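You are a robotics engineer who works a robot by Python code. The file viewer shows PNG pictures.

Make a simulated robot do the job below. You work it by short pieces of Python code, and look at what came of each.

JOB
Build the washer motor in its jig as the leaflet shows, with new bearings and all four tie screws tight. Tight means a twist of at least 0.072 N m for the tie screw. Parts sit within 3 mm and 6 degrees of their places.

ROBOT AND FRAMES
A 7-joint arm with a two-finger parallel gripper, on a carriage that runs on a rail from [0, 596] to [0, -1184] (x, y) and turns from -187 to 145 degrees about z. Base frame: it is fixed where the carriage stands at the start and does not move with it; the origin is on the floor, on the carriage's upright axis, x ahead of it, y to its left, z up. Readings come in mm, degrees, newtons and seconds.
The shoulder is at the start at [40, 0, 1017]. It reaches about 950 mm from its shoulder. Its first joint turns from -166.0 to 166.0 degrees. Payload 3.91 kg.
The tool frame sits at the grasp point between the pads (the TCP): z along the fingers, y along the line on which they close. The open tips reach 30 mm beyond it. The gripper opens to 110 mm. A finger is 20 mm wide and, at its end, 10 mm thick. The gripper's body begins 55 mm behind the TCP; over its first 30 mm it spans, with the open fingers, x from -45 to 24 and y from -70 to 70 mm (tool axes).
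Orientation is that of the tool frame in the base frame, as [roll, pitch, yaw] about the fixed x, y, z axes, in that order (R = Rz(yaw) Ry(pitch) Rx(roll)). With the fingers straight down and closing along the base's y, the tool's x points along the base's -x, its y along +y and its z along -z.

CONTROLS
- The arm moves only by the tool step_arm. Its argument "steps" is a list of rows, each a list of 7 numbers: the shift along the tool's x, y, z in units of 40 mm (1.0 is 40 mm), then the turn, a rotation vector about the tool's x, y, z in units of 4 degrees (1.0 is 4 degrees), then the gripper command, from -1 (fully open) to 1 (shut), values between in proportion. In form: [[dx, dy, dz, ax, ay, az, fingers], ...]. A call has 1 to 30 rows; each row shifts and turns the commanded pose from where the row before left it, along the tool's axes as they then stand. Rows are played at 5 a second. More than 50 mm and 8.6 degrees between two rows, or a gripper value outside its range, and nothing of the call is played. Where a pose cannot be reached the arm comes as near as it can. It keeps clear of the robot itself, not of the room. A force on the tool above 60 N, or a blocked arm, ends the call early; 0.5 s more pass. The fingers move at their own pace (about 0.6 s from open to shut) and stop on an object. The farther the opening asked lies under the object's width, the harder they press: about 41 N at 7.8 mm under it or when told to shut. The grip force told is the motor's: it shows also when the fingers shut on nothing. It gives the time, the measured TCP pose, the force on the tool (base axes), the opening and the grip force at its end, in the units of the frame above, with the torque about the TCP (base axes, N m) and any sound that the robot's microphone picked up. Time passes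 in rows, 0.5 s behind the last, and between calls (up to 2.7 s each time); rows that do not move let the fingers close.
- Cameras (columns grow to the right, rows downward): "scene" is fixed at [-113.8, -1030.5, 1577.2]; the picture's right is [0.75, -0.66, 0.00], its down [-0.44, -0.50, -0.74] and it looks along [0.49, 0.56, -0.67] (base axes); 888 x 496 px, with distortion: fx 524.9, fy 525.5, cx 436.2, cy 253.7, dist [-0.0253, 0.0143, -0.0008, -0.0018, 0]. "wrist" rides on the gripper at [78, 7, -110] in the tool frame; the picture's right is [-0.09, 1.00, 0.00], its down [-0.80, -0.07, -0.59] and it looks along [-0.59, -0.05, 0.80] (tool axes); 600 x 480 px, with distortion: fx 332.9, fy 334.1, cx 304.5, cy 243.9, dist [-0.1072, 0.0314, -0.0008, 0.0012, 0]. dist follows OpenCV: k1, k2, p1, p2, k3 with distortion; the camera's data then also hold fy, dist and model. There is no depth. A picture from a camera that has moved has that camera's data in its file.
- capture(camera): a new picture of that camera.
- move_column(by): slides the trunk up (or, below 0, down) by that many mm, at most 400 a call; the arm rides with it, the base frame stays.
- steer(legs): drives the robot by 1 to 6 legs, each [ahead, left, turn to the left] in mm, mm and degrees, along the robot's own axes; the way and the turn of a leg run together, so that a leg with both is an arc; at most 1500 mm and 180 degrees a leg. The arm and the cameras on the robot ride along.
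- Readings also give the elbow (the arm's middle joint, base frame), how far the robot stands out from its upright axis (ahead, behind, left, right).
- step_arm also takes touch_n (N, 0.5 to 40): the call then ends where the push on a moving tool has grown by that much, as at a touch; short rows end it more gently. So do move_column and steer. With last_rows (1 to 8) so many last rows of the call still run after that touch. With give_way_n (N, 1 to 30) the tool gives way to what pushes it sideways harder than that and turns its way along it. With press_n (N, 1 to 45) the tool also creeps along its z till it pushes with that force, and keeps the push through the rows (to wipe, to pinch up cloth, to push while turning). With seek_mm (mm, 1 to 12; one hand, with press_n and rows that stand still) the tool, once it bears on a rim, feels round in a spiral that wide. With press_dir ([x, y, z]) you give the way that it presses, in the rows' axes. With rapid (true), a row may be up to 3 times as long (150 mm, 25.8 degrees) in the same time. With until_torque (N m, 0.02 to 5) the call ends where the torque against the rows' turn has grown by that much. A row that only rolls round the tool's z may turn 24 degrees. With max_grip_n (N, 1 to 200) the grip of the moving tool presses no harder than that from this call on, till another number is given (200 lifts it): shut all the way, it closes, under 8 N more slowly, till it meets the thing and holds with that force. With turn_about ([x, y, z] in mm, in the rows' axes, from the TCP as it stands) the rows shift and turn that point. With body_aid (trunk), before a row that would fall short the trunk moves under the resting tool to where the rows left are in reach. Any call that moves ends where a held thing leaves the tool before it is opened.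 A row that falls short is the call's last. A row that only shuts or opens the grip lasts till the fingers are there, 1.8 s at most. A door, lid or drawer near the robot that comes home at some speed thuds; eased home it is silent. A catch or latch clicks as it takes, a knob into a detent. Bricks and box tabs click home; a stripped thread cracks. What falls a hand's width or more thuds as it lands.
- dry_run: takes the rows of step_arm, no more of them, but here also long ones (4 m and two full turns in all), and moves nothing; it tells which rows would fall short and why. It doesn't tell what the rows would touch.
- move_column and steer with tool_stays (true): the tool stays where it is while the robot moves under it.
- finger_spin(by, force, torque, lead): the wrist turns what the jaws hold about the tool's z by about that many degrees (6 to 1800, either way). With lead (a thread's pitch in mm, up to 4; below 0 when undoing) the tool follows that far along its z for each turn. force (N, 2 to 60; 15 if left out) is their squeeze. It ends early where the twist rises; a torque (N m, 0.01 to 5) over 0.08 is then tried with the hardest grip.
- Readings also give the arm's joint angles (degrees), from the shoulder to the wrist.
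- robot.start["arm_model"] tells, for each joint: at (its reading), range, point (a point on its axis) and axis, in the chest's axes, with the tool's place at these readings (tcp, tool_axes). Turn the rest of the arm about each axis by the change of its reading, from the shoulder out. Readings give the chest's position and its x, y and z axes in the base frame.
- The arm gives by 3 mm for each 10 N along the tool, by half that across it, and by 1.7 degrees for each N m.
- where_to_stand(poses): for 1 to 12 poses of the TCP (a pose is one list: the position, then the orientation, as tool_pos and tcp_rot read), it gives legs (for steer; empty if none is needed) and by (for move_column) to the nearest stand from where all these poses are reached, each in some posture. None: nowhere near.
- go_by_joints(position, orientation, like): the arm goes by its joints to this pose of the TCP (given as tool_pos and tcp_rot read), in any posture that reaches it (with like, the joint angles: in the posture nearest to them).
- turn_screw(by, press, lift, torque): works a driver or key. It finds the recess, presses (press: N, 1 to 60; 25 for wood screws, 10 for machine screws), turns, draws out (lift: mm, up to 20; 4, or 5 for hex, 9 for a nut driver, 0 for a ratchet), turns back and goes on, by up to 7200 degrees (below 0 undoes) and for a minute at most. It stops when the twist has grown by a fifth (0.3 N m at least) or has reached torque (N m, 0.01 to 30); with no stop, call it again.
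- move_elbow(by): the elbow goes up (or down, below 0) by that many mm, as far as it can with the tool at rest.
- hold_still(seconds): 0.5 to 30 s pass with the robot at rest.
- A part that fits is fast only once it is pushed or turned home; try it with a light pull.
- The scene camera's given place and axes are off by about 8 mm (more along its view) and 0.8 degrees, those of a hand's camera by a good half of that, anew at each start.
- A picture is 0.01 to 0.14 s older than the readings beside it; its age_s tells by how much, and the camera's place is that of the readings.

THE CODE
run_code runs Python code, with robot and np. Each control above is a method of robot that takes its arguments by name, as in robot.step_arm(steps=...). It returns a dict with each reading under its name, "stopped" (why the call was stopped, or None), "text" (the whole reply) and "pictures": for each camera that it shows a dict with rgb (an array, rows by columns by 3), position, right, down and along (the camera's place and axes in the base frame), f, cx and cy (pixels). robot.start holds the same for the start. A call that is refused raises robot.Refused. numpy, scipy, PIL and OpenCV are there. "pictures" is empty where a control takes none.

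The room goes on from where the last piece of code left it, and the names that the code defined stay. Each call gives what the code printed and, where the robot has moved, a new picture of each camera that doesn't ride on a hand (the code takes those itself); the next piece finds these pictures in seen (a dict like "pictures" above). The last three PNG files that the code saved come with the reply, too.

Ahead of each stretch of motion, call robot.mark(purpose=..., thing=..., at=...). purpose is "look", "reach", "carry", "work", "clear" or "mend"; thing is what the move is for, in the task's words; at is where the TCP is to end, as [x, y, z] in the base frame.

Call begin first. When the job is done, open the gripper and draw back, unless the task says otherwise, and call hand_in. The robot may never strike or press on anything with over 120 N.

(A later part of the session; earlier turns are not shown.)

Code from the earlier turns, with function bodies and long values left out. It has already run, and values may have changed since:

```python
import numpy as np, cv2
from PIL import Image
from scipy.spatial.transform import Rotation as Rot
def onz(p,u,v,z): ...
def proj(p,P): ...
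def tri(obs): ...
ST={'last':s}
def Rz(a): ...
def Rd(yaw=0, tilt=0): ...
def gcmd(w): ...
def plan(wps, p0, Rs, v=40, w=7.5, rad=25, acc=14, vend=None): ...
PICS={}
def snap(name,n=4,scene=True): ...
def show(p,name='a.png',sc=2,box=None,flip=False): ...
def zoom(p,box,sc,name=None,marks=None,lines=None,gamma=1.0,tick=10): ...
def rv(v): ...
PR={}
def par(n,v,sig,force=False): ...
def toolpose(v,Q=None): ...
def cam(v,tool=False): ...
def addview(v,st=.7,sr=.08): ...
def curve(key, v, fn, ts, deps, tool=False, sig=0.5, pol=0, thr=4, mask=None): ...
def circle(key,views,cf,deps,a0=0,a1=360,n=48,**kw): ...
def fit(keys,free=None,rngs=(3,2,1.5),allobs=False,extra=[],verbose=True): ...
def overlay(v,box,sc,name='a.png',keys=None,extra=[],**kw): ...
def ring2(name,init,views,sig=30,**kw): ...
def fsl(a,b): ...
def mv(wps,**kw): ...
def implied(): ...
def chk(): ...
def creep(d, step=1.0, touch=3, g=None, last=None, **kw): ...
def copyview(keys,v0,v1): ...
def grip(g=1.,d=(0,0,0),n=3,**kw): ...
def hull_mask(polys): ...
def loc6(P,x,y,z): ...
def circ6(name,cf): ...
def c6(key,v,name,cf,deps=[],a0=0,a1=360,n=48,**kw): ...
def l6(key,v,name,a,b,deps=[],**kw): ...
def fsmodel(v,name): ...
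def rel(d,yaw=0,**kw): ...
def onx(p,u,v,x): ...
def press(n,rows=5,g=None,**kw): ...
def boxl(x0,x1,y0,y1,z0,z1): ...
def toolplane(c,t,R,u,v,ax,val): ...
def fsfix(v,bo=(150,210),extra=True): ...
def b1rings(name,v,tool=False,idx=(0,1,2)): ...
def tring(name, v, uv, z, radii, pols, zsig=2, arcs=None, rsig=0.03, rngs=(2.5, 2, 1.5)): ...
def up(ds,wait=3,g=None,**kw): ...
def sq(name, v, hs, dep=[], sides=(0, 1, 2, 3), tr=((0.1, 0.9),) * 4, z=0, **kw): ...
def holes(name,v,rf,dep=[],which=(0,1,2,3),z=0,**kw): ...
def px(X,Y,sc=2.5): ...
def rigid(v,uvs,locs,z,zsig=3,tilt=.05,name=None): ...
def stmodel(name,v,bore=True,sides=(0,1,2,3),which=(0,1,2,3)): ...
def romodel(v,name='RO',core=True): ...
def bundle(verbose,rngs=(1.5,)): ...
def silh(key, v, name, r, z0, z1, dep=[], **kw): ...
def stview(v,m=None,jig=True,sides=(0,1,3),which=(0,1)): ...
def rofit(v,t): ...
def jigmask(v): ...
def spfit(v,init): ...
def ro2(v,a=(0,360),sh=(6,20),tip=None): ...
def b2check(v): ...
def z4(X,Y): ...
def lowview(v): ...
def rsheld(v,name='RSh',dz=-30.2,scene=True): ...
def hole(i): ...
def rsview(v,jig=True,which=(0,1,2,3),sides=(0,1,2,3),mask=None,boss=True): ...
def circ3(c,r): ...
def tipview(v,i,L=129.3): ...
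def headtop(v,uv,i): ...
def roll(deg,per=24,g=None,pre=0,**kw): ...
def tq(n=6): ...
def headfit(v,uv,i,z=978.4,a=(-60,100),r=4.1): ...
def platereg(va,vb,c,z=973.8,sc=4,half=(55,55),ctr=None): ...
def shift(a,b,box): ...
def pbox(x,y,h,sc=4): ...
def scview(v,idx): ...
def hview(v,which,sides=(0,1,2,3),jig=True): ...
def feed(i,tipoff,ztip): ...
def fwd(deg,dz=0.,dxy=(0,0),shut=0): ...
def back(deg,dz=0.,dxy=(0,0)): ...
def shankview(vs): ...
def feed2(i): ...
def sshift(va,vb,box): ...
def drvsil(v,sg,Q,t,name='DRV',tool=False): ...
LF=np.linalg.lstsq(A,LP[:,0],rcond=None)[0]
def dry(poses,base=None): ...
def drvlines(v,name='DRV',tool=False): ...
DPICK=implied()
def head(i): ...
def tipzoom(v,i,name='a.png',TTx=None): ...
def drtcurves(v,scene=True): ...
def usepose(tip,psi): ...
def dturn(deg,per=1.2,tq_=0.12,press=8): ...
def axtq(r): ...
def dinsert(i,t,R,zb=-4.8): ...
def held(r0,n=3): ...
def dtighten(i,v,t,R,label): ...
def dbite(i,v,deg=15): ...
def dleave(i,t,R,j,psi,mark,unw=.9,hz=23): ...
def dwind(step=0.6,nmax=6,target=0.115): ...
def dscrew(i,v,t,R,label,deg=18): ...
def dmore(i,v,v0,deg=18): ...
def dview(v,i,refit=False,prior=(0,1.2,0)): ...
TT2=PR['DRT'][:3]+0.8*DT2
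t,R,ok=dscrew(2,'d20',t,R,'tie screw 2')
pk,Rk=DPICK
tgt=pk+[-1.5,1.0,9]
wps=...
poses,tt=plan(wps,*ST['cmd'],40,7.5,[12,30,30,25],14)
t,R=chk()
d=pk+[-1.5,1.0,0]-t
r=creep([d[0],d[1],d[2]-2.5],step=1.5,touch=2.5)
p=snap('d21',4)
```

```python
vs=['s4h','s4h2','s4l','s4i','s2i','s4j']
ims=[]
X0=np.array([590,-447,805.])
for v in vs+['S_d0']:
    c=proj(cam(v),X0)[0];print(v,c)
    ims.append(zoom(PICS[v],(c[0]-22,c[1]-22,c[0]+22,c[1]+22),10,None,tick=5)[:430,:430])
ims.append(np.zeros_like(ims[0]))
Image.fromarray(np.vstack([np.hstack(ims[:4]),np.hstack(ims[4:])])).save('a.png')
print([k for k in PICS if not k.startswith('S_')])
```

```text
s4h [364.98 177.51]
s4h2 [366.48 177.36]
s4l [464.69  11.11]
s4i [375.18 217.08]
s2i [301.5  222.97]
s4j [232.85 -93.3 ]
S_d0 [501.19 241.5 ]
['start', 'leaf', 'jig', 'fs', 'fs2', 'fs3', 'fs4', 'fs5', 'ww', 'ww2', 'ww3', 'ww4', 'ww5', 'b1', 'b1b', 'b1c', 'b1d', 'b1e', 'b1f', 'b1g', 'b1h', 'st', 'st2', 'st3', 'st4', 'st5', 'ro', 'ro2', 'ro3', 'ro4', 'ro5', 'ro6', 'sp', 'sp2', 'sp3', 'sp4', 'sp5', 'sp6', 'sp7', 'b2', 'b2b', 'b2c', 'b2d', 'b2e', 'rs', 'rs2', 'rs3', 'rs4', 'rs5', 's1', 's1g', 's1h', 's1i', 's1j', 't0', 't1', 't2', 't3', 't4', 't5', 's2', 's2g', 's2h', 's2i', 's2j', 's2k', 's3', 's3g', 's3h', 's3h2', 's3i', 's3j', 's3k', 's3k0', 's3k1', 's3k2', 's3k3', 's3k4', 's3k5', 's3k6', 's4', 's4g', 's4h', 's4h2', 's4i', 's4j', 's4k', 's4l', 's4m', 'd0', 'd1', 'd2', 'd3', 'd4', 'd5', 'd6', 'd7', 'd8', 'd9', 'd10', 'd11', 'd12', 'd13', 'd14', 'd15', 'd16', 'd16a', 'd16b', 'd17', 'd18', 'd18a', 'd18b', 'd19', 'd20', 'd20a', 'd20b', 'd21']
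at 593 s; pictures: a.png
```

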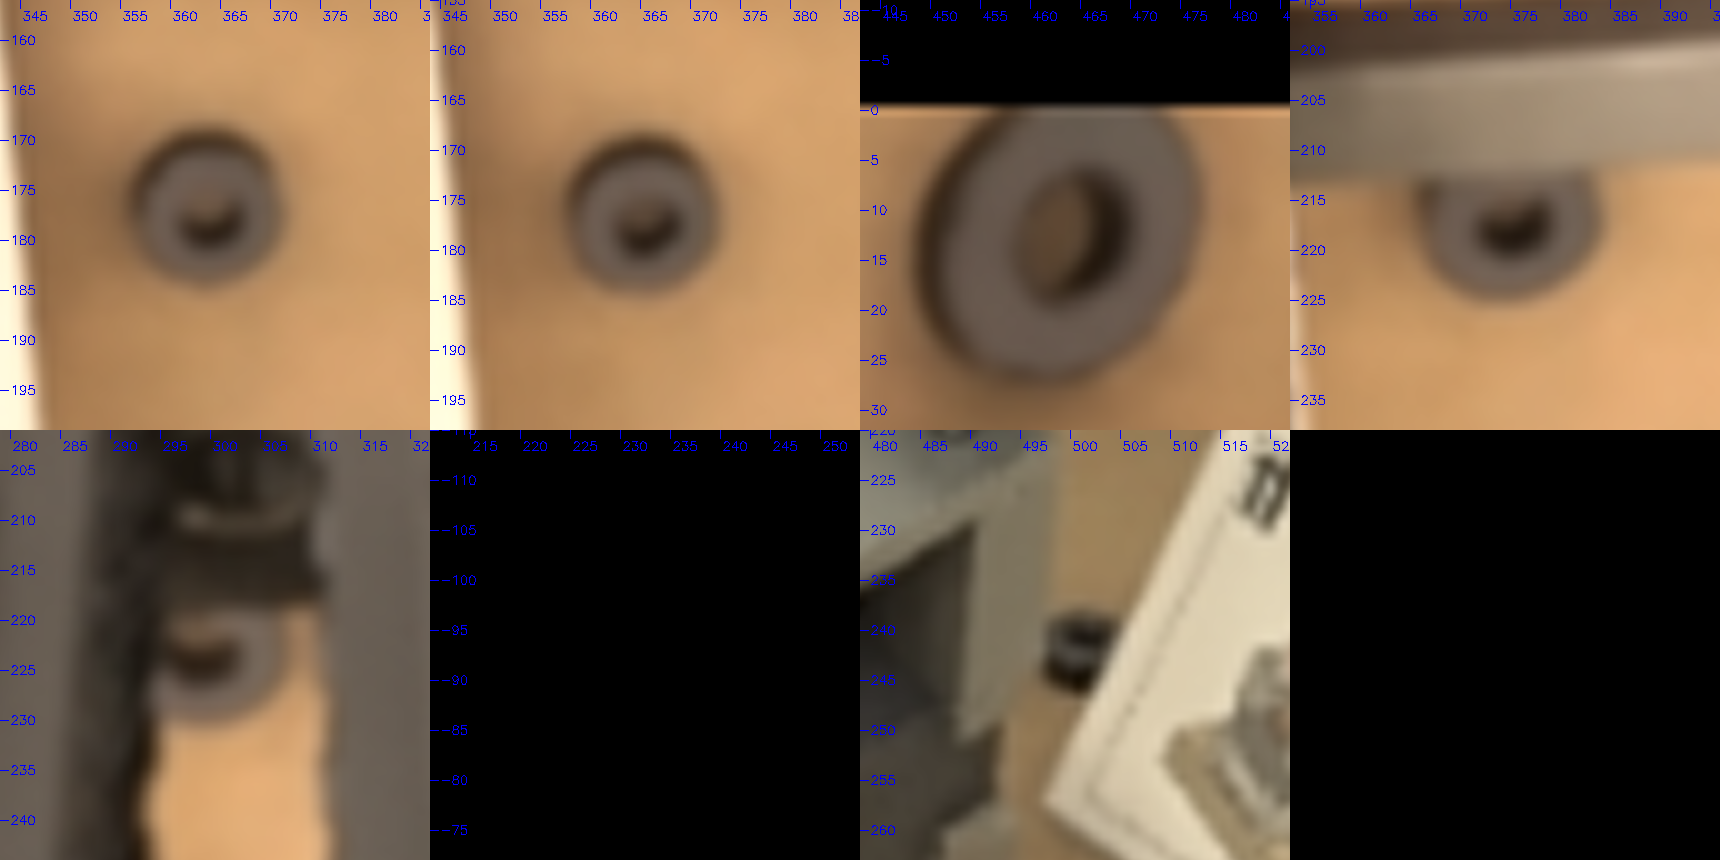

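```python
X,e=tri([(cam('s4h'),364,177.7),(cam('s4l'),464,12.3),(cam('s4i'),374.5,217.5),(cam('s2i'),299.5,223)]);print(X,e)
par('MAG',[*X,10,4.2,799.6],np.array([3,3,3,1,.5,.5]),force=True)
ks=[]
for v,a in (('s4h',(-100,100)),('s4h2',(-100,100)),('s4l',(-130,20)),('s4i',(-70,70))):
    ks+=circle('mago',[v],lambda Q:Q['MAG'][[0,1,2,3]],['MAG'],a0=a[0],a1=a[1],n=24,mask='none')
    ks+=circle('magi',[v],lambda Q:Q['MAG'][[0,1,2,4]],['MAG'],a0=a[0],a1=a[1],n=12,mask='none')
ks+=circle('magb',['s4h','s4h2'],lambda Q:Q['MAG'][[0,1,5,3]],['MAG'],a0=120,a1=260,n=16,mask='none')
fit(ks,free=['MAG'],rngs=(1.5,1.2,1))
overlay('s4h',(345,160,385,195),20,'b.png')
# leaflet steps 9 and 10, rectified
def leafrect(v,y0,y1,s0,s1,sc=6):
    ys=np.linspace(y0,y1,int(abs(y1-y0)*sc));ss=np.linspace(s1,s0,int((s1-s0)*sc));Y,Sg=np.meshgrid(ys,ss)
    Z=800+Sg/np.hypot(1,LF[2]);Xx=LF[0]+LF[1]*(Y+700)+LF[2]*(Z-800)
    uv=proj(cam(v),np.stack([Xx,Y,Z],-1).reshape(-1,3)).astype(np.float32)
    return cv2.remap(PICS[v]['rgb'],uv[:,0].reshape(Y.shape),uv[:,1].reshape(Y.shape),cv2.INTER_CUBIC)
if 'v_leaf' not in PR: addview('leaf')
Image.fromarray(np.vstack([leafrect(v,-720,-905,95,205) for v in('leaf','d1')])).save('a.png')
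```

```text
[ 588.64 -448.41  807.52] [0.36, 0.67, 0.24, 0.71]
MAG [ 589.31 -448.35  807.05   10.18    4.5   799.73] +- [0.3  0.14 0.78 0.17 0.16 0.44]
at 593 s; pictures: b.png, a.png
```

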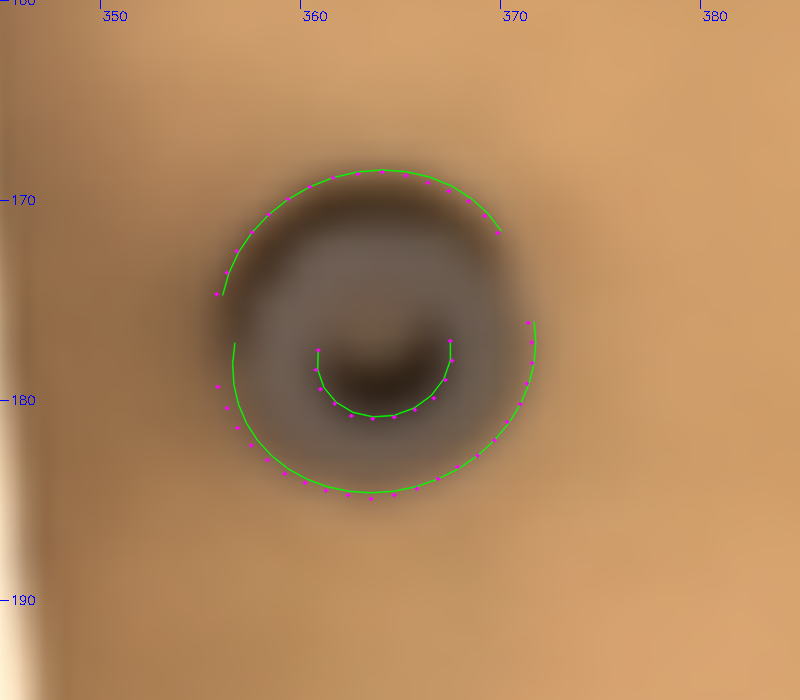

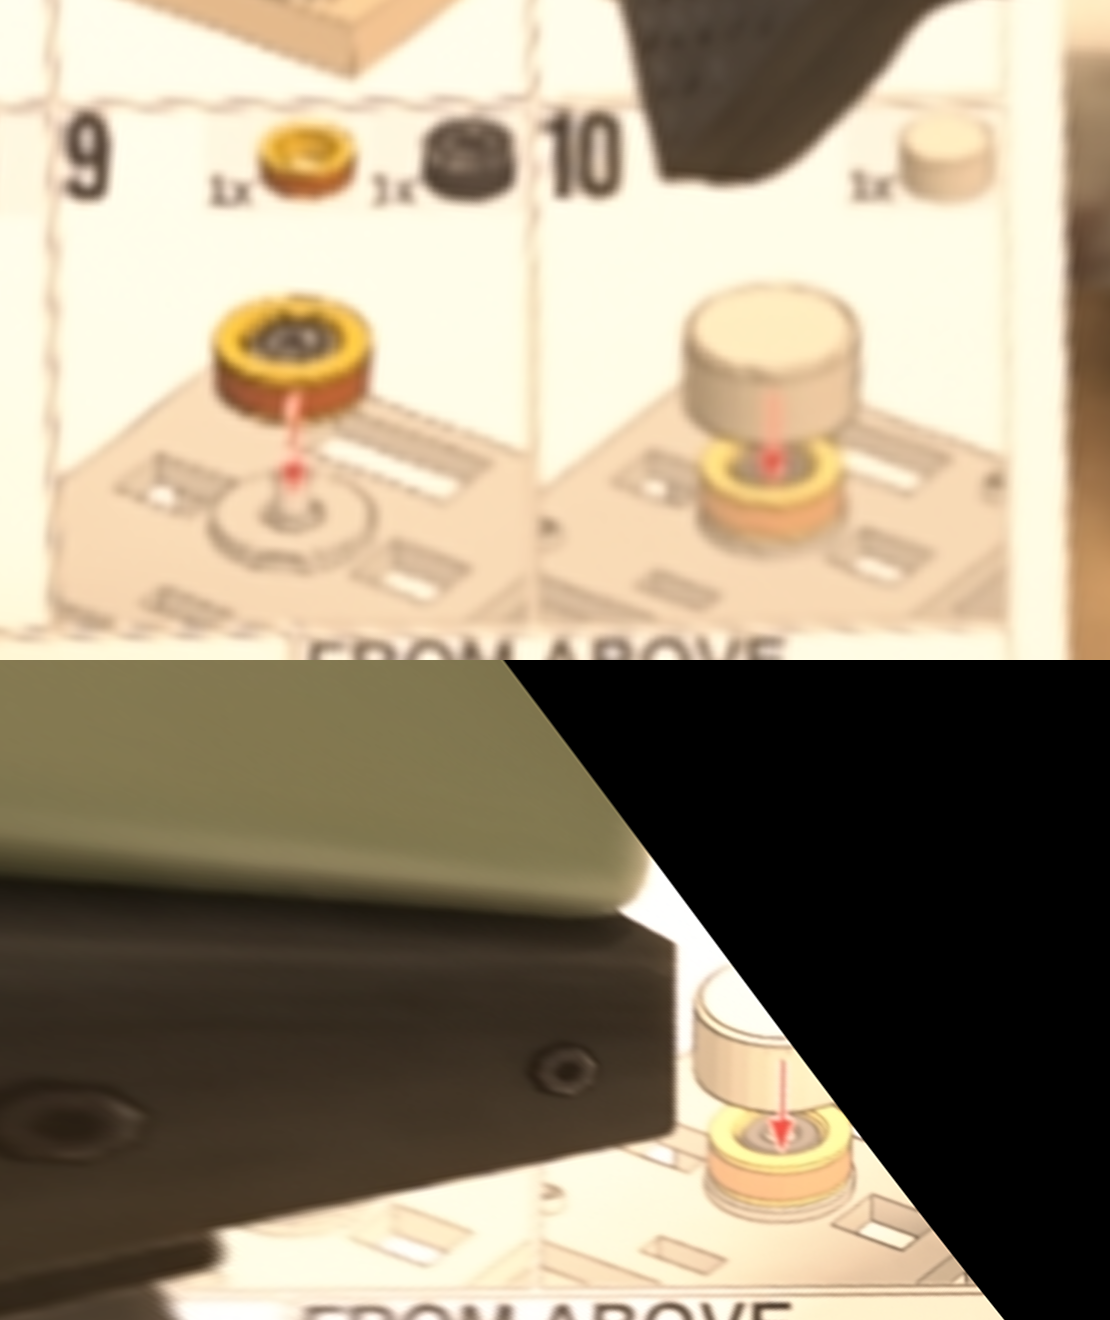

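```python
t,R=implied();ST['cmd']=(t,R)
robot.mark(purpose='clear',thing='screwdriver',at=list(t-70*R[:,2]))
r=grip(1.0,d=(0,0,-1.0),n=1)
r=grip(gcmd(39),n=2)
RM=Rd(90,-9);MG=np.array([589.3,-448.4,805.2]);PM=MG-RM@np.array([1,0,27.5])
t=ST['cmd'][0]
wps=[(t-60*R[:,2]+[0,0,12],R),(np.array([520,-760,965.]),Rd(92,15)),(np.array([570,-480,965.]),Rd(90,-6)),(PM+[0,0,38],RM)]
robot.mark(purpose='reach',thing='tacho magnet',at=list(PM))
r=mv(wps,w_open=29,gat=1.3,rad=[25,50,45]);print(r['joint angles'])
chk();p=snap('m1',8);show(p,'a.png',2)
```

```text
t 593.1 pos [511.2, -805.9, 837.7] rot [-175.6, 33.4, -86.3] F [-0.5, 0.1, -0.9] T [-0.04, 0.02, 0.02] w 32.0 gf 41.1 stop None
   > joints allow a turn about the tool's z of: [340.0, -100.0]
   > stops so far: 2
t 593.9 pos [510.5, -804.9, 836.4] rot [-175.7, 33.5, -86.2] F [0.6, 0.1, 0.7] T [-0.03, 0.01, -0.01] w 38.8 gf 0.0 stop None
   > mean force: [-0.09, -0.25, 0.12]
   > joints allow a turn about the tool's z of: [340.0, -100.0]
   > stops so far: 2
t 597.8 pos [590.1, -444.1, 873.6] rot [-179.8, -8.7, -90.1] F [0.9, -0.1, 0.4] T [0.05, -0.03, 0.01] w 28.8 gf 0.0 stop None
   > joints allow a turn about the tool's z of: [270.0, -140.0]
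   > stops so far: 2
[-21.0, 47.1, 9.5, 78.9, -17.0, 59.5, -52.5]
  cmd [ 589.3  -443.11  870.2 ] pic-cmd [ 0.69 -0.03  1.15] rot [ 0.4  -0.08 -0.02] read-cmd [ 0.8  -0.99  3.4 ]
at 598 s; pictures: scene, a.png
```

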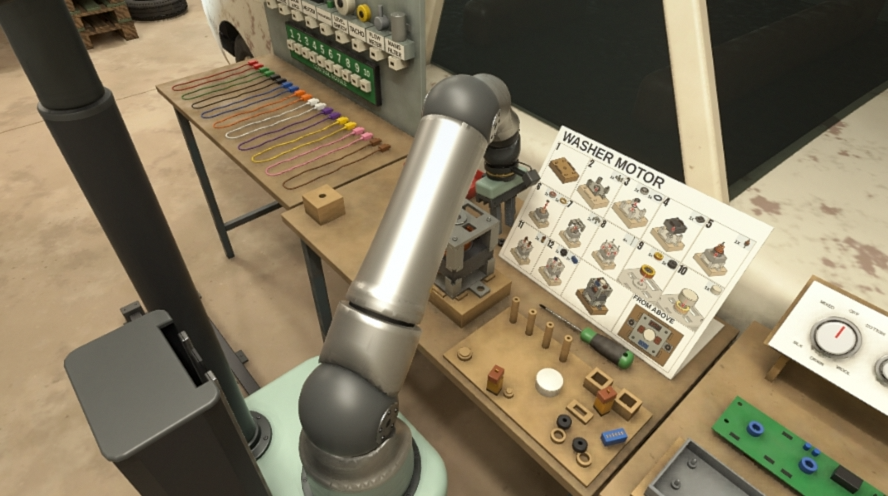

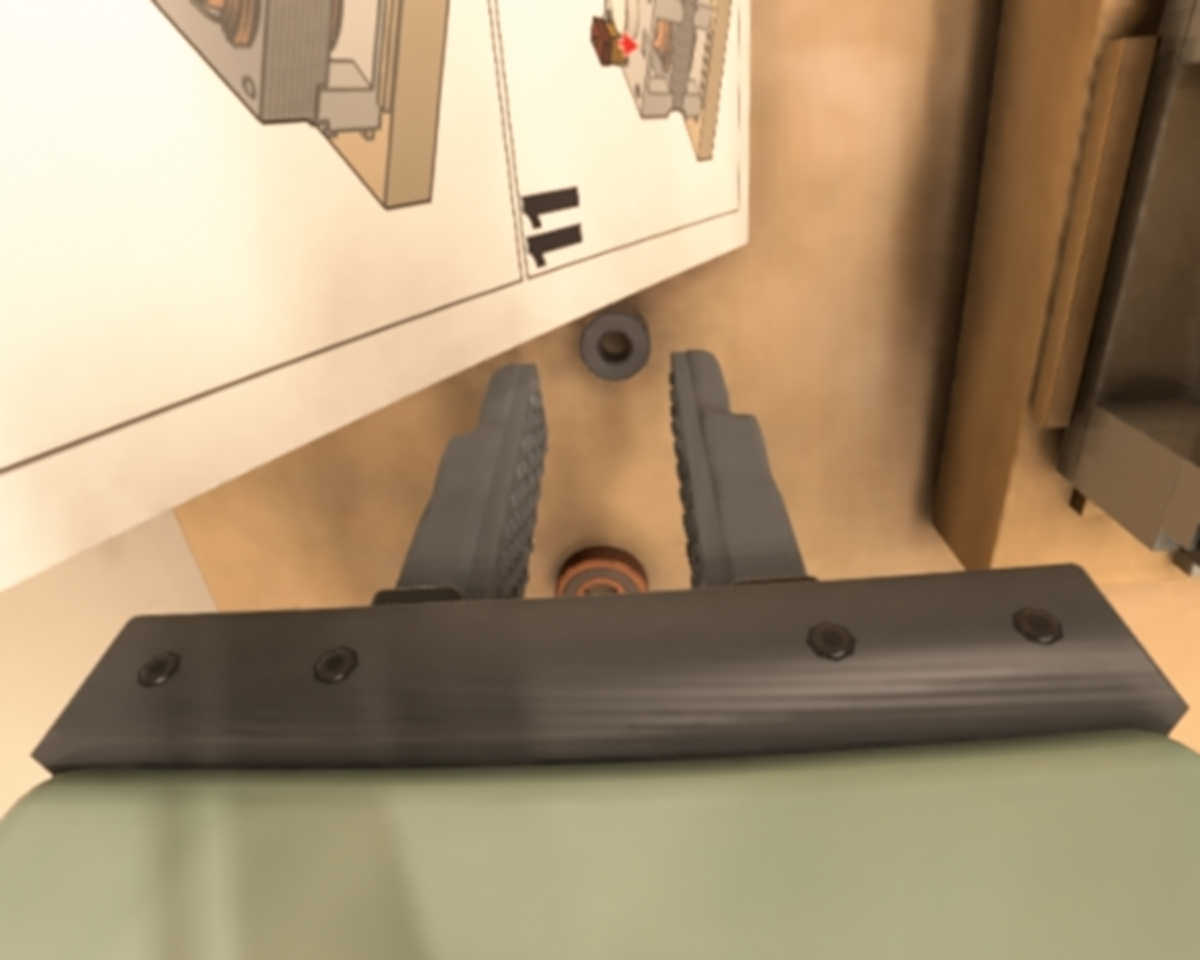

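```python
addview('m1')
print(proj(cam('m1'),PR['MAG'][:3]),onz(cam('m1'),307.3,172.6,807.3))
X=onz(cam('m1'),307.3,172.6,807.3);PR['v_m1'][:2]=(PR['MAG'][:3]-X)[:2]
k1=circle('mago',['m1'],lambda Q:Q['MAG'][[0,1,2,3]],['MAG'],a0=-10,a1=200,n=30,mask='none')+circle('magi',['m1'],lambda Q:Q['MAG'][[0,1,2,4]],['MAG'],a0=0,a1=360,n=24,mask='none')
fit(k1+ks,free=['MAG','v_m1'],rngs=(2,1.5,1))
overlay('m1',(280,145,335,200),16,'a.png');t,R=toolpose('m1');print(t,t-PM)
```

```text
[[305.9  173.35]] [ 588.48 -448.79  807.3 ]
MAG [ 589.28 -448.32  806.85   10.21    4.69  799.78] +- [0.26 0.12 0.63 0.11 0.1  0.43]
v_m1 [ 0.52  0.18  0.04  0.   -0.01  0.  ] +- [0.27 0.29 0.66 0.08 0.08 0.08]
[ 590.51 -442.96  871.4 ] [ 1.21  0.15 39.19]
at 598 s; pictures: a.png
```

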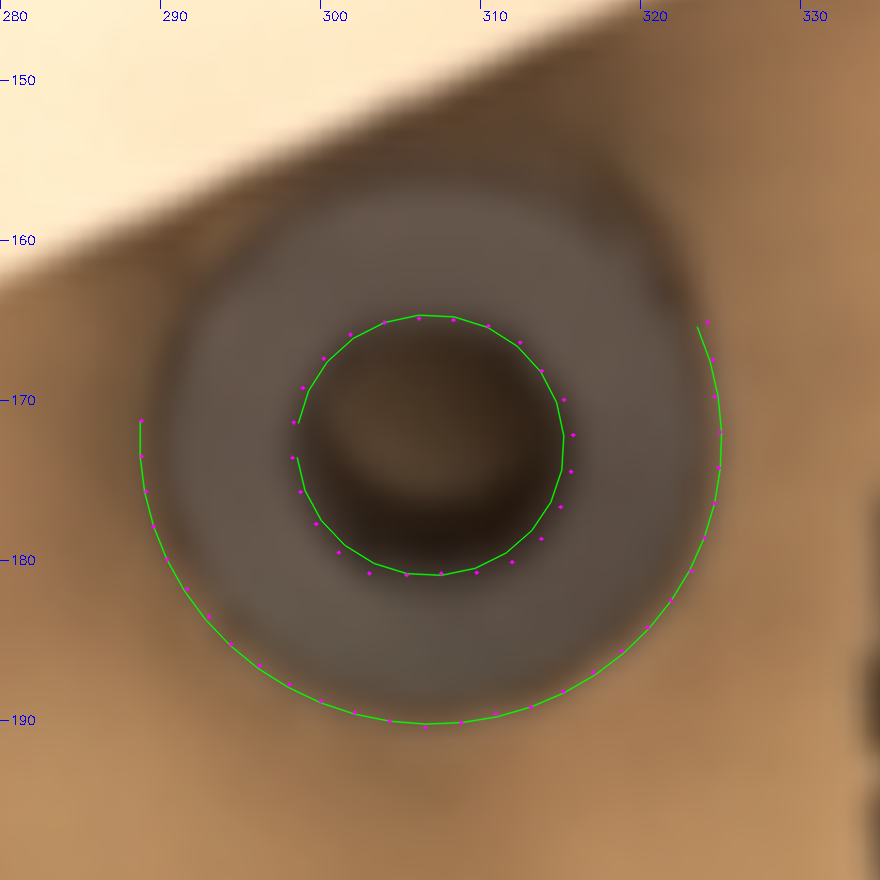

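```python
ST['cmd']=(t,R)
r=mv([(PM+[0,0,5],RM)],v=14)
r=creep([0,0,-5],step=1.7,touch=2.5)
if r['stopped']: ST['cmd']=implied();r=grip(ST['g'],d=(0,0,0.6),n=1)
r=grip(1.0,n=3)
t,R=chk();p=snap('m2',8,scene=False);show(p,'a.png',2);print(t-PM)
```

```text
t 599.0 pos [588.5, -444.7, 837.3] rot [179.8, -9.0, -90.1] F [-0.1, 0.5, -0.8] T [-0.03, -0.01, -0.01] w 28.8 gf 0.2 stop None
   > joints allow a turn about the tool's z of: [270.0, -140.0]
   > stops so far: 2
t 600.0 pos [588.9, -443.7, 833.6] rot [179.8, -9.0, -90.0] F [0.1, 0.5, 0.2] T [0.0, 0.01, 0.03] w 28.8 gf 0.0 stop None
   > joints allow a turn about the tool's z of: [270.0, -140.0]
   > stops so far: 2
t 601.0 pos [588.9, -443.7, 833.6] rot [179.8, -9.0, -90.0] F [0.0, -0.8, 0.3] T [0.02, 0.03, -0.01] w 18.4 gf 41.1 stop None
   > mean force: [-0.01, -0.14, -0.11]
   > joints allow a turn about the tool's z of: [270.0, -140.0]
   > stops so far: 2
  cmd [ 589.3  -443.11  832.2 ] pic-cmd [-0.46 -1.12  0.26] rot [0.07 0.29 0.04] read-cmd [-0.4  -0.59  1.4 ]
[-0.46 -1.12  0.26]
at 601 s; pictures: scene, a.png
```

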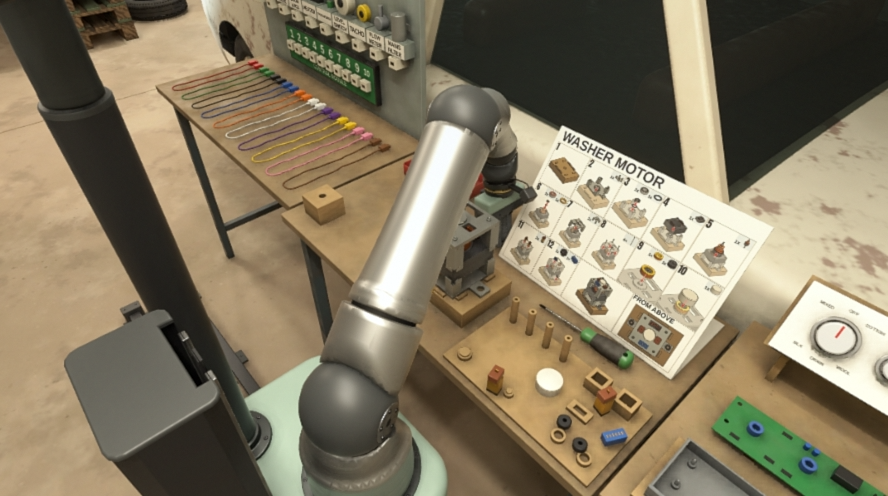

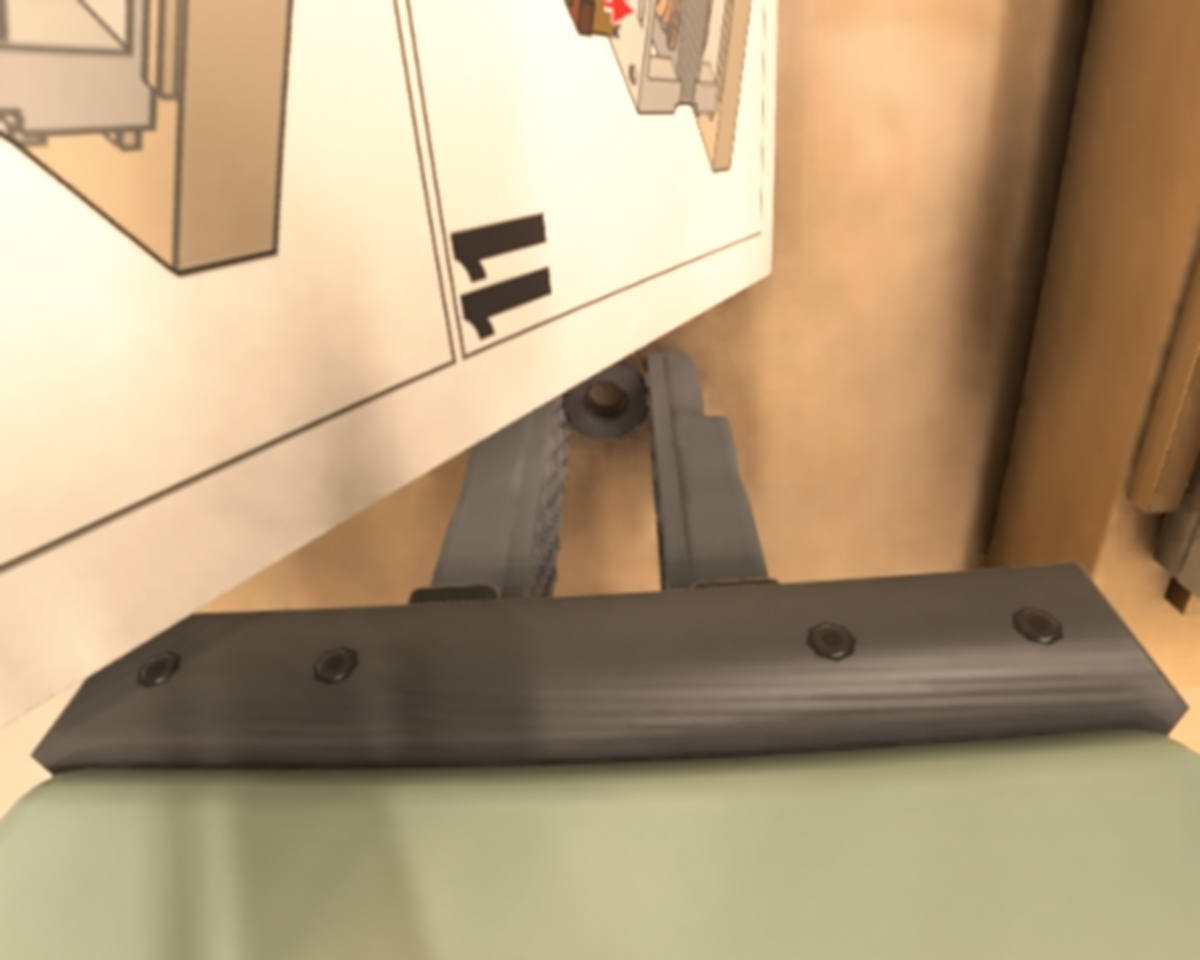

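```python
SH=np.array([420.4,-473.6,988.5])
MT=RM.T@(np.array([589.3,-448.35,799.6])-t)   # magnet's bottom centre in the tool frame
print(MT)
hov=SH+[0,0,8]-RM@MT
robot.mark(purpose='carry',thing='tacho magnet',at=list(hov-[0,0,18]))
ST['cmd']=(t,R)
r=mv([(t+[-4,5,70],RM),(np.array([555,-440,1045.]),RM),(hov+[8,2,14],RM),(hov,RM)],rad=[30,45,12])
chk();p=snap('m3',8);show(p,'a.png',2)
```

```text
[-1.07 -0.46 33.1 ]
t 603.8 pos [417.7, -469.0, 1030.6] rot [-179.7, -9.4, -90.1] F [-0.7, 0.8, -0.7] T [0.04, 0.01, 0.02] w 18.4 gf 41.0 stop None
   > joints allow a turn about the tool's z of: [230.0, -130.0]
   > stops so far: 2
  cmd [ 419.94 -469.48 1029.36] pic-cmd [-2.33  2.11 -0.03] rot [-0.23 -0.35  0.02] read-cmd [-2.24  0.48  1.24]
at 604 s; pictures: scene, a.png
```

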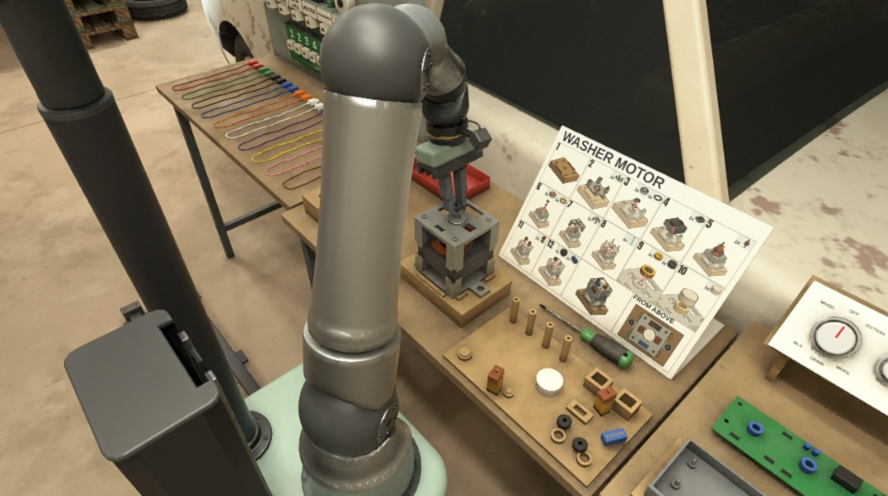

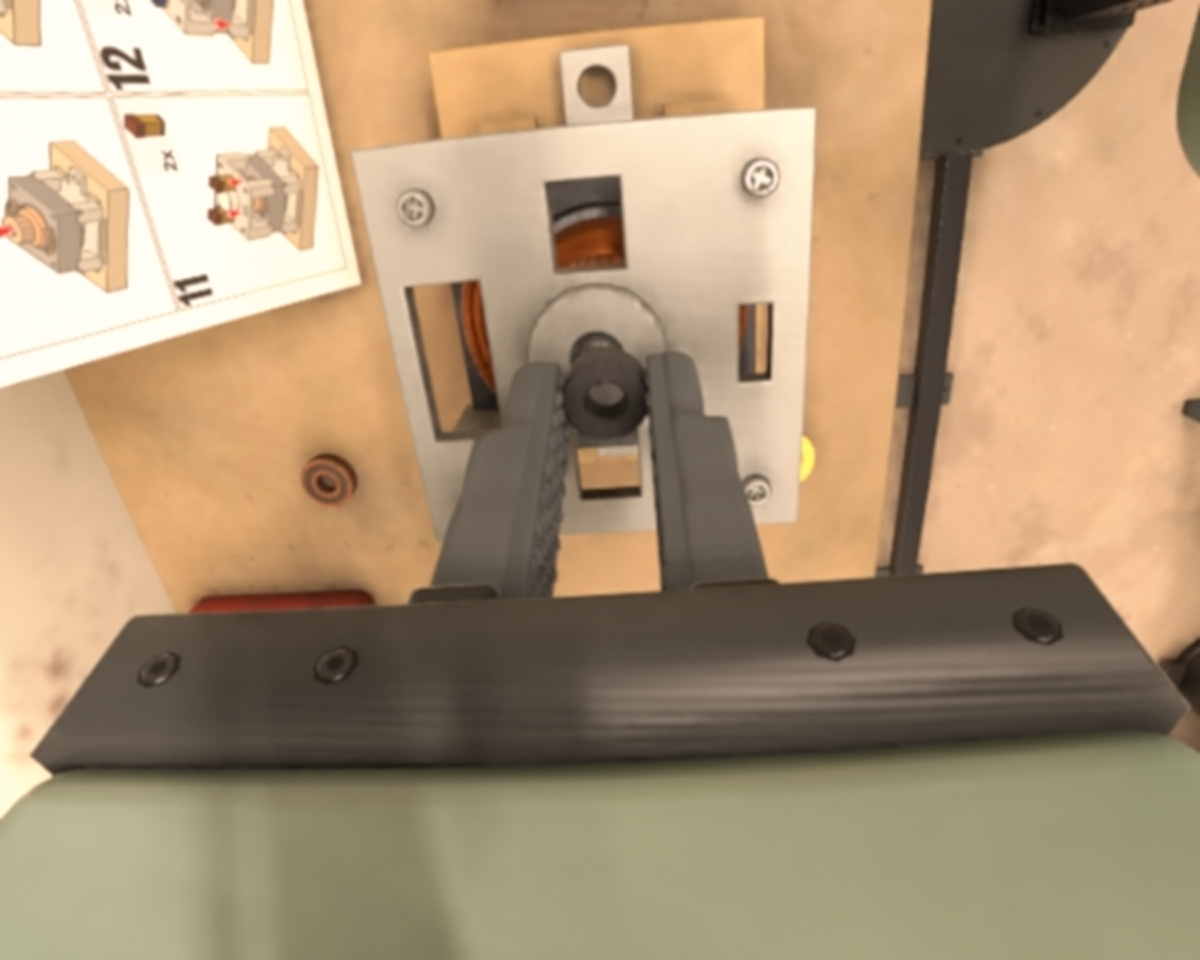

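```python
t,R=hview('m3',(),jig=False)
# shaft tip from earlier close views
par('SHT',[420.4,-473.6,988.5,3.6],np.array([2,2,2,.5]),force=True)
kk=circle('sht',['t5','t3','s2i','s3k6','s4l','s4i'],lambda Q:Q['SHT'],['SHT'],n=24,pol=-1,mask='none')
fit(kk,free=['SHT'],rngs=(2.5,1.5,1.2))
Image.fromarray(np.hstack([zoom(PICS[v],(c[0]-18,c[1]-18,c[0]+18,c[1]+18),9,None,lines=[proj(cam(v),circ3(PR['SHT'][:3],PR['SHT'][3]))])[:320,:320] for v in ['t5','s2i','s3k6','s4l','s4i'] for c in [proj(cam(v),PR['SHT'][:3])[0]]])).save('b.png')
Rm=RM.T  # magnet axes in the tool frame
top=MT+Rm@[0,0,7.6]
par('MGT',[*top,*Rot.from_matrix(Rm).as_rotvec(degrees=True)],np.array([3,3,.7,.3,.3,.3]),force=True)
def ring6(key,v,name,r,z,a0=0,a1=360,n=24,**kw):
    def fn(Q,t):
        P=Q[name];rr=r(Q) if callable(r) else r;zz=z(Q) if callable(z) else z
        return P[:3]+(rv(P[3:6])@np.stack([rr*np.cos(t),rr*np.sin(t),np.full_like(t,zz)])).T
    curve(key,v,fn,np.radians(np.linspace(a0,a1,n,endpoint=(a1-a0)<360)),[name]+kw.pop('dep',[]),**kw);return [(key,v)]
km=ring6('mgi','m3','MGT',4.7,0,tool=True,mask='none')+ring6('mgo','m3','MGT',10.1,-.4,55,125,10,tool=True,mask='none')
fit(km,free=['MGT'],rngs=(2.5,1.5,1))
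overlay('m3',(265,150,340,230),12,'a.png')
MT=PR['MGT'][:3]-rv(PR['MGT'][3:])@[0,0,7.6];print(MT,t+R@MT-PR['SHT'][:3])
```

```text
v_m3 [-0.23  1.06  0.11 -0.01  0.    0.06] +- [0.13 0.11 0.18 0.08 0.08 0.07]
m3 [ 417.38 -466.31 1029.43] rot [-7.53  6.98 89.85]
SHT [ 419.97 -473.12  987.63    3.68] +- [0.05 0.05 0.11 0.03]
MGT [   0.56   -0.72   25.7  -122.61  122.61   -9.64] +- [0.41 0.11 0.64 0.3  0.3  0.3 ]
[-0.62 -0.72 33.21] [-1.66  2.09  8.93]
at 604 s; pictures: b.png, a.png
```

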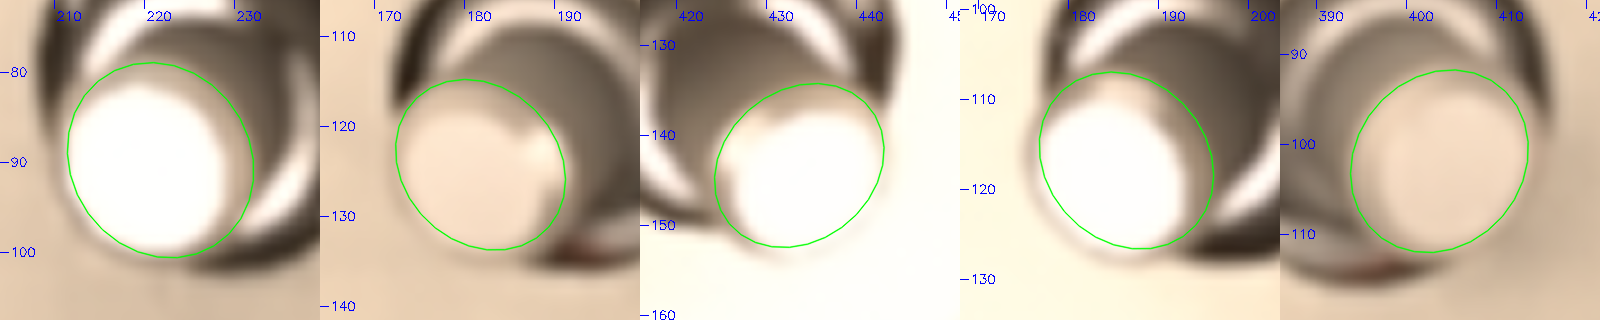

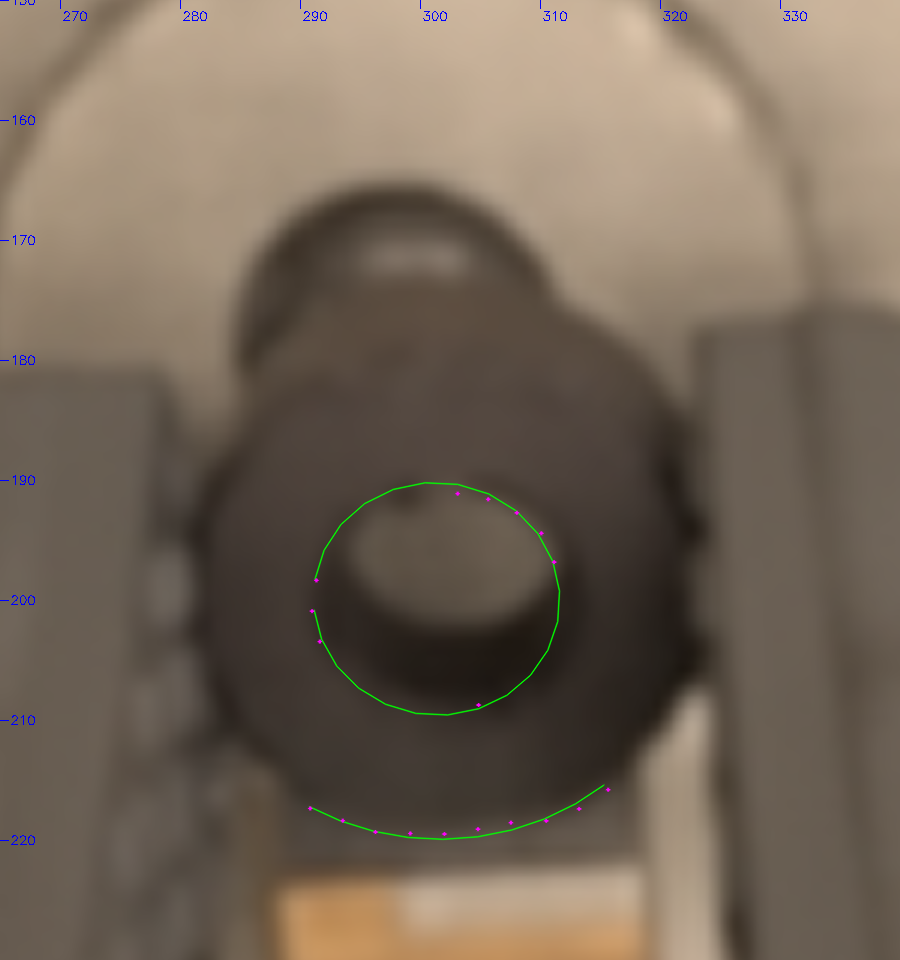

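```python
MT=np.array([-0.62,-0.05,33.21]);SH=np.array([419.97,-473.12,988.5])
ST['cmd']=(t,R)
r=mv([(SH+[0,0,2.5]-RM@MT,RM)],v=6)
p=snap('m4',8,scene=False)
def rview(v,prior=(0,1,0),which=(),**kw):
    addview(v);PR['v_'+v][:3]=prior;ks=rsview(v,jig=False,which=which,**kw)
    fit(ks,free=['v_'+v],rngs=(5,3,2,1.5));return toolpose(v)
t,R=rview('m4');print(t+R@MT-SH,np.degrees(Rot.from_matrix(R@RM.T).as_rotvec()))
overlay('m4',(150,20,450,300),4,'a.png')
```

```text
t 604.6 pos [421.2, -471.2, 1023.7] rot [-179.9, -8.8, -90.1] F [-0.8, 0.1, 0.2] T [-0.01, 0.0, -0.01] w 18.4 gf 40.5 stop None
   > joints allow a turn about the tool's z of: [230.0, -130.0]
   > stops so far: 2
v_m4 [-0.86  1.83 -0.33 -0.    0.01  0.07] +- [0.12 0.12 0.18 0.08 0.08 0.07]
[ 1.05 -0.46  2.51] [0.02 0.06 0.02]
at 605 s; pictures: scene, a.png
```

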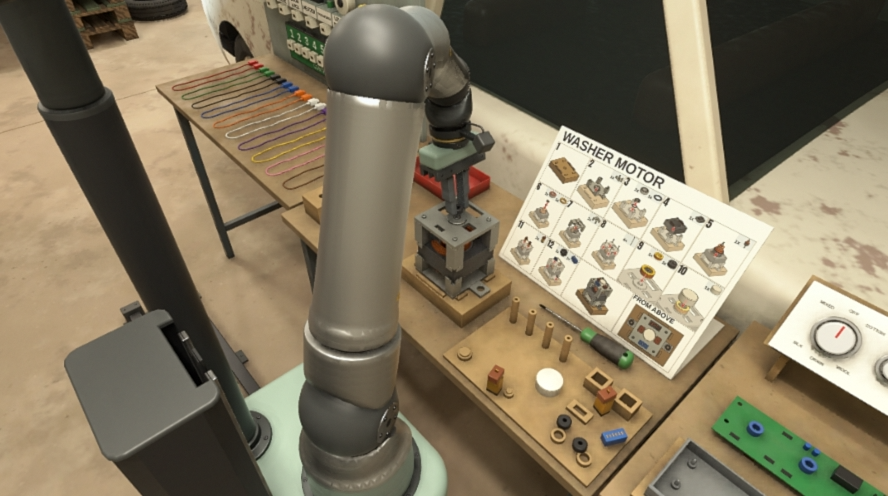

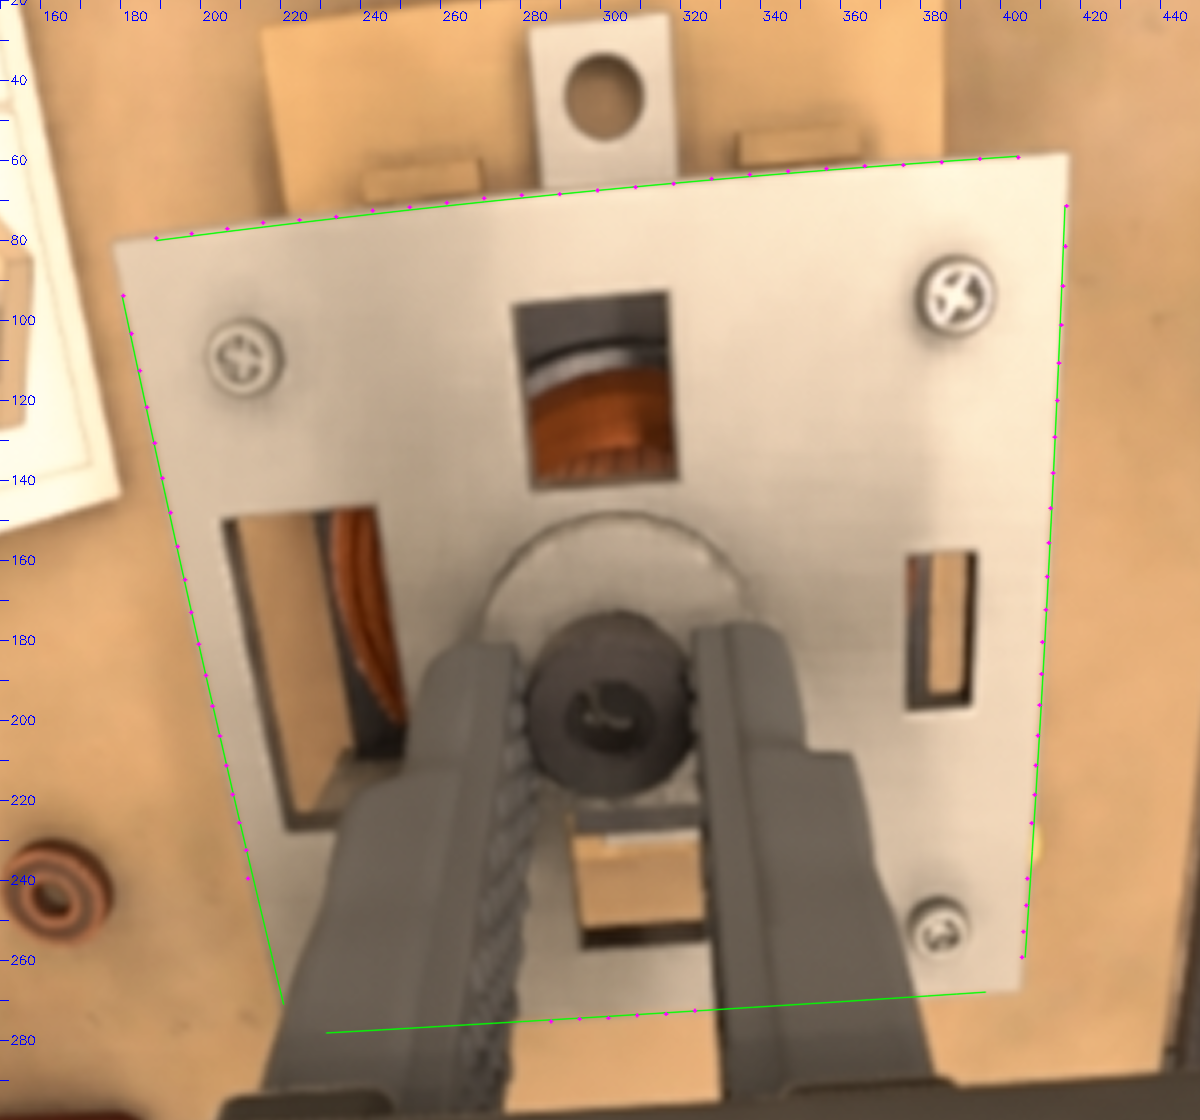

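```python
ST['cmd']=(t,R)
r=creep([-0.9,0.4,-1.0],step=2,touch=0)
r=creep([0,0,-14],step=1.2,touch=4)
p=snap('m5',8,scene=False)
t,R=rview('m5',prior=PR['v_m4'][:3]);print(t+R@MT-SH)
overlay('m5',(250,140,360,250),9,'a.png')
```

```text
t 605.1 pos [420.6, -470.4, 1022.4] rot [-179.9, -8.8, -90.1] F [1.6, 0.4, -1.3] T [-0.02, 0.01, -0.01] w 18.4 gf 41.1 stop None
   > joints allow a turn about the tool's z of: [230.0, -130.0]
   > stops so far: 2
t 607.9 pos [420.8, -468.7, 1011.4] rot [180.0, -8.9, -90.1] F [0.1, 0.7, 0.0] T [-0.03, -0.03, 0.01] w 18.4 gf 40.8 stop stopped in row 12: the force on the tool changed by as much as was asked; the commanded pose now lies on the row's line, as far along as the tool got
   > joints allow a turn about the tool's z of: [230.0, -130.0]
   > heard: snap
   > stops so far: 2
   > stopped in row 12: the force on the tool changed by as much as was asked; the commanded pose now lies on the row's line, as far along as the tool got
v_m5 [ 0.49  1.88 -0.07 -0.01 -0.01  0.08] +- [0.11 0.1  0.15 0.08 0.08 0.07]
[ -0.1    0.99 -10.08]
at 608 s; pictures: scene, a.png
```

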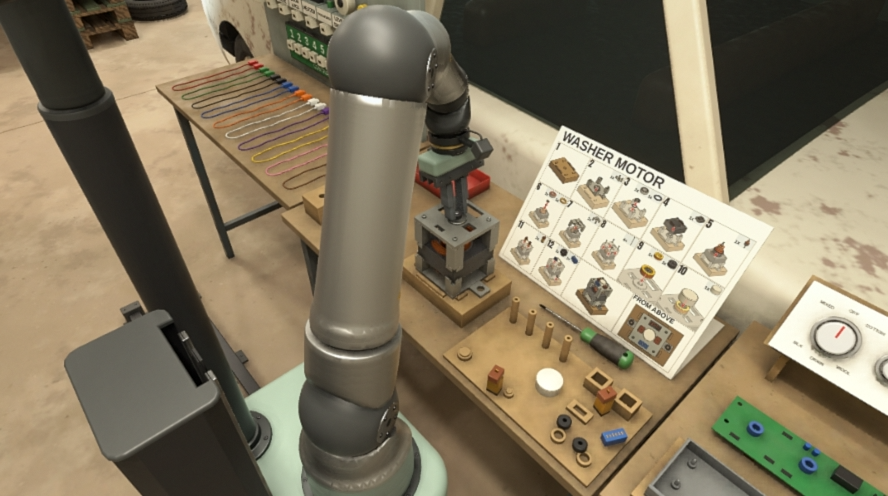

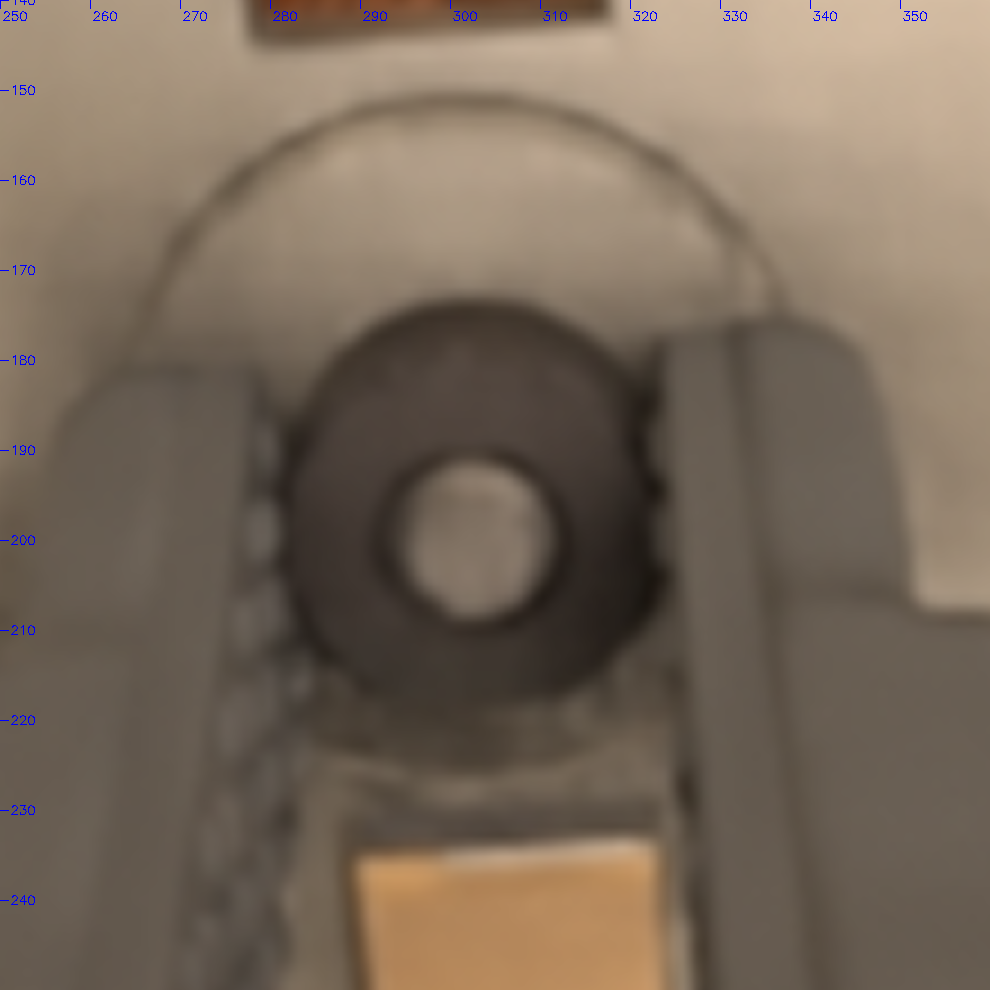

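```python
ST['cmd']=(t,R)
robot.mark(purpose='work',thing='tacho magnet (light pull)',at=list(t))
r=grip(1.0,d=(0,0,2.0),n=3)
```

```text
t 608.6 pos [421.0, -470.3, 1013.7] rot [-179.9, -8.8, -90.1] F [1.2, 0.6, -0.9] T [0.01, -0.02, -0.02] w 18.4 gf 40.6 stop None
   > mean force: [0.85, 1.03, -0.4]
   > joints allow a turn about the tool's z of: [230.0, -130.0]
   > heard: pop
   > stops so far: 2
at 609 s; pictures: scene
```

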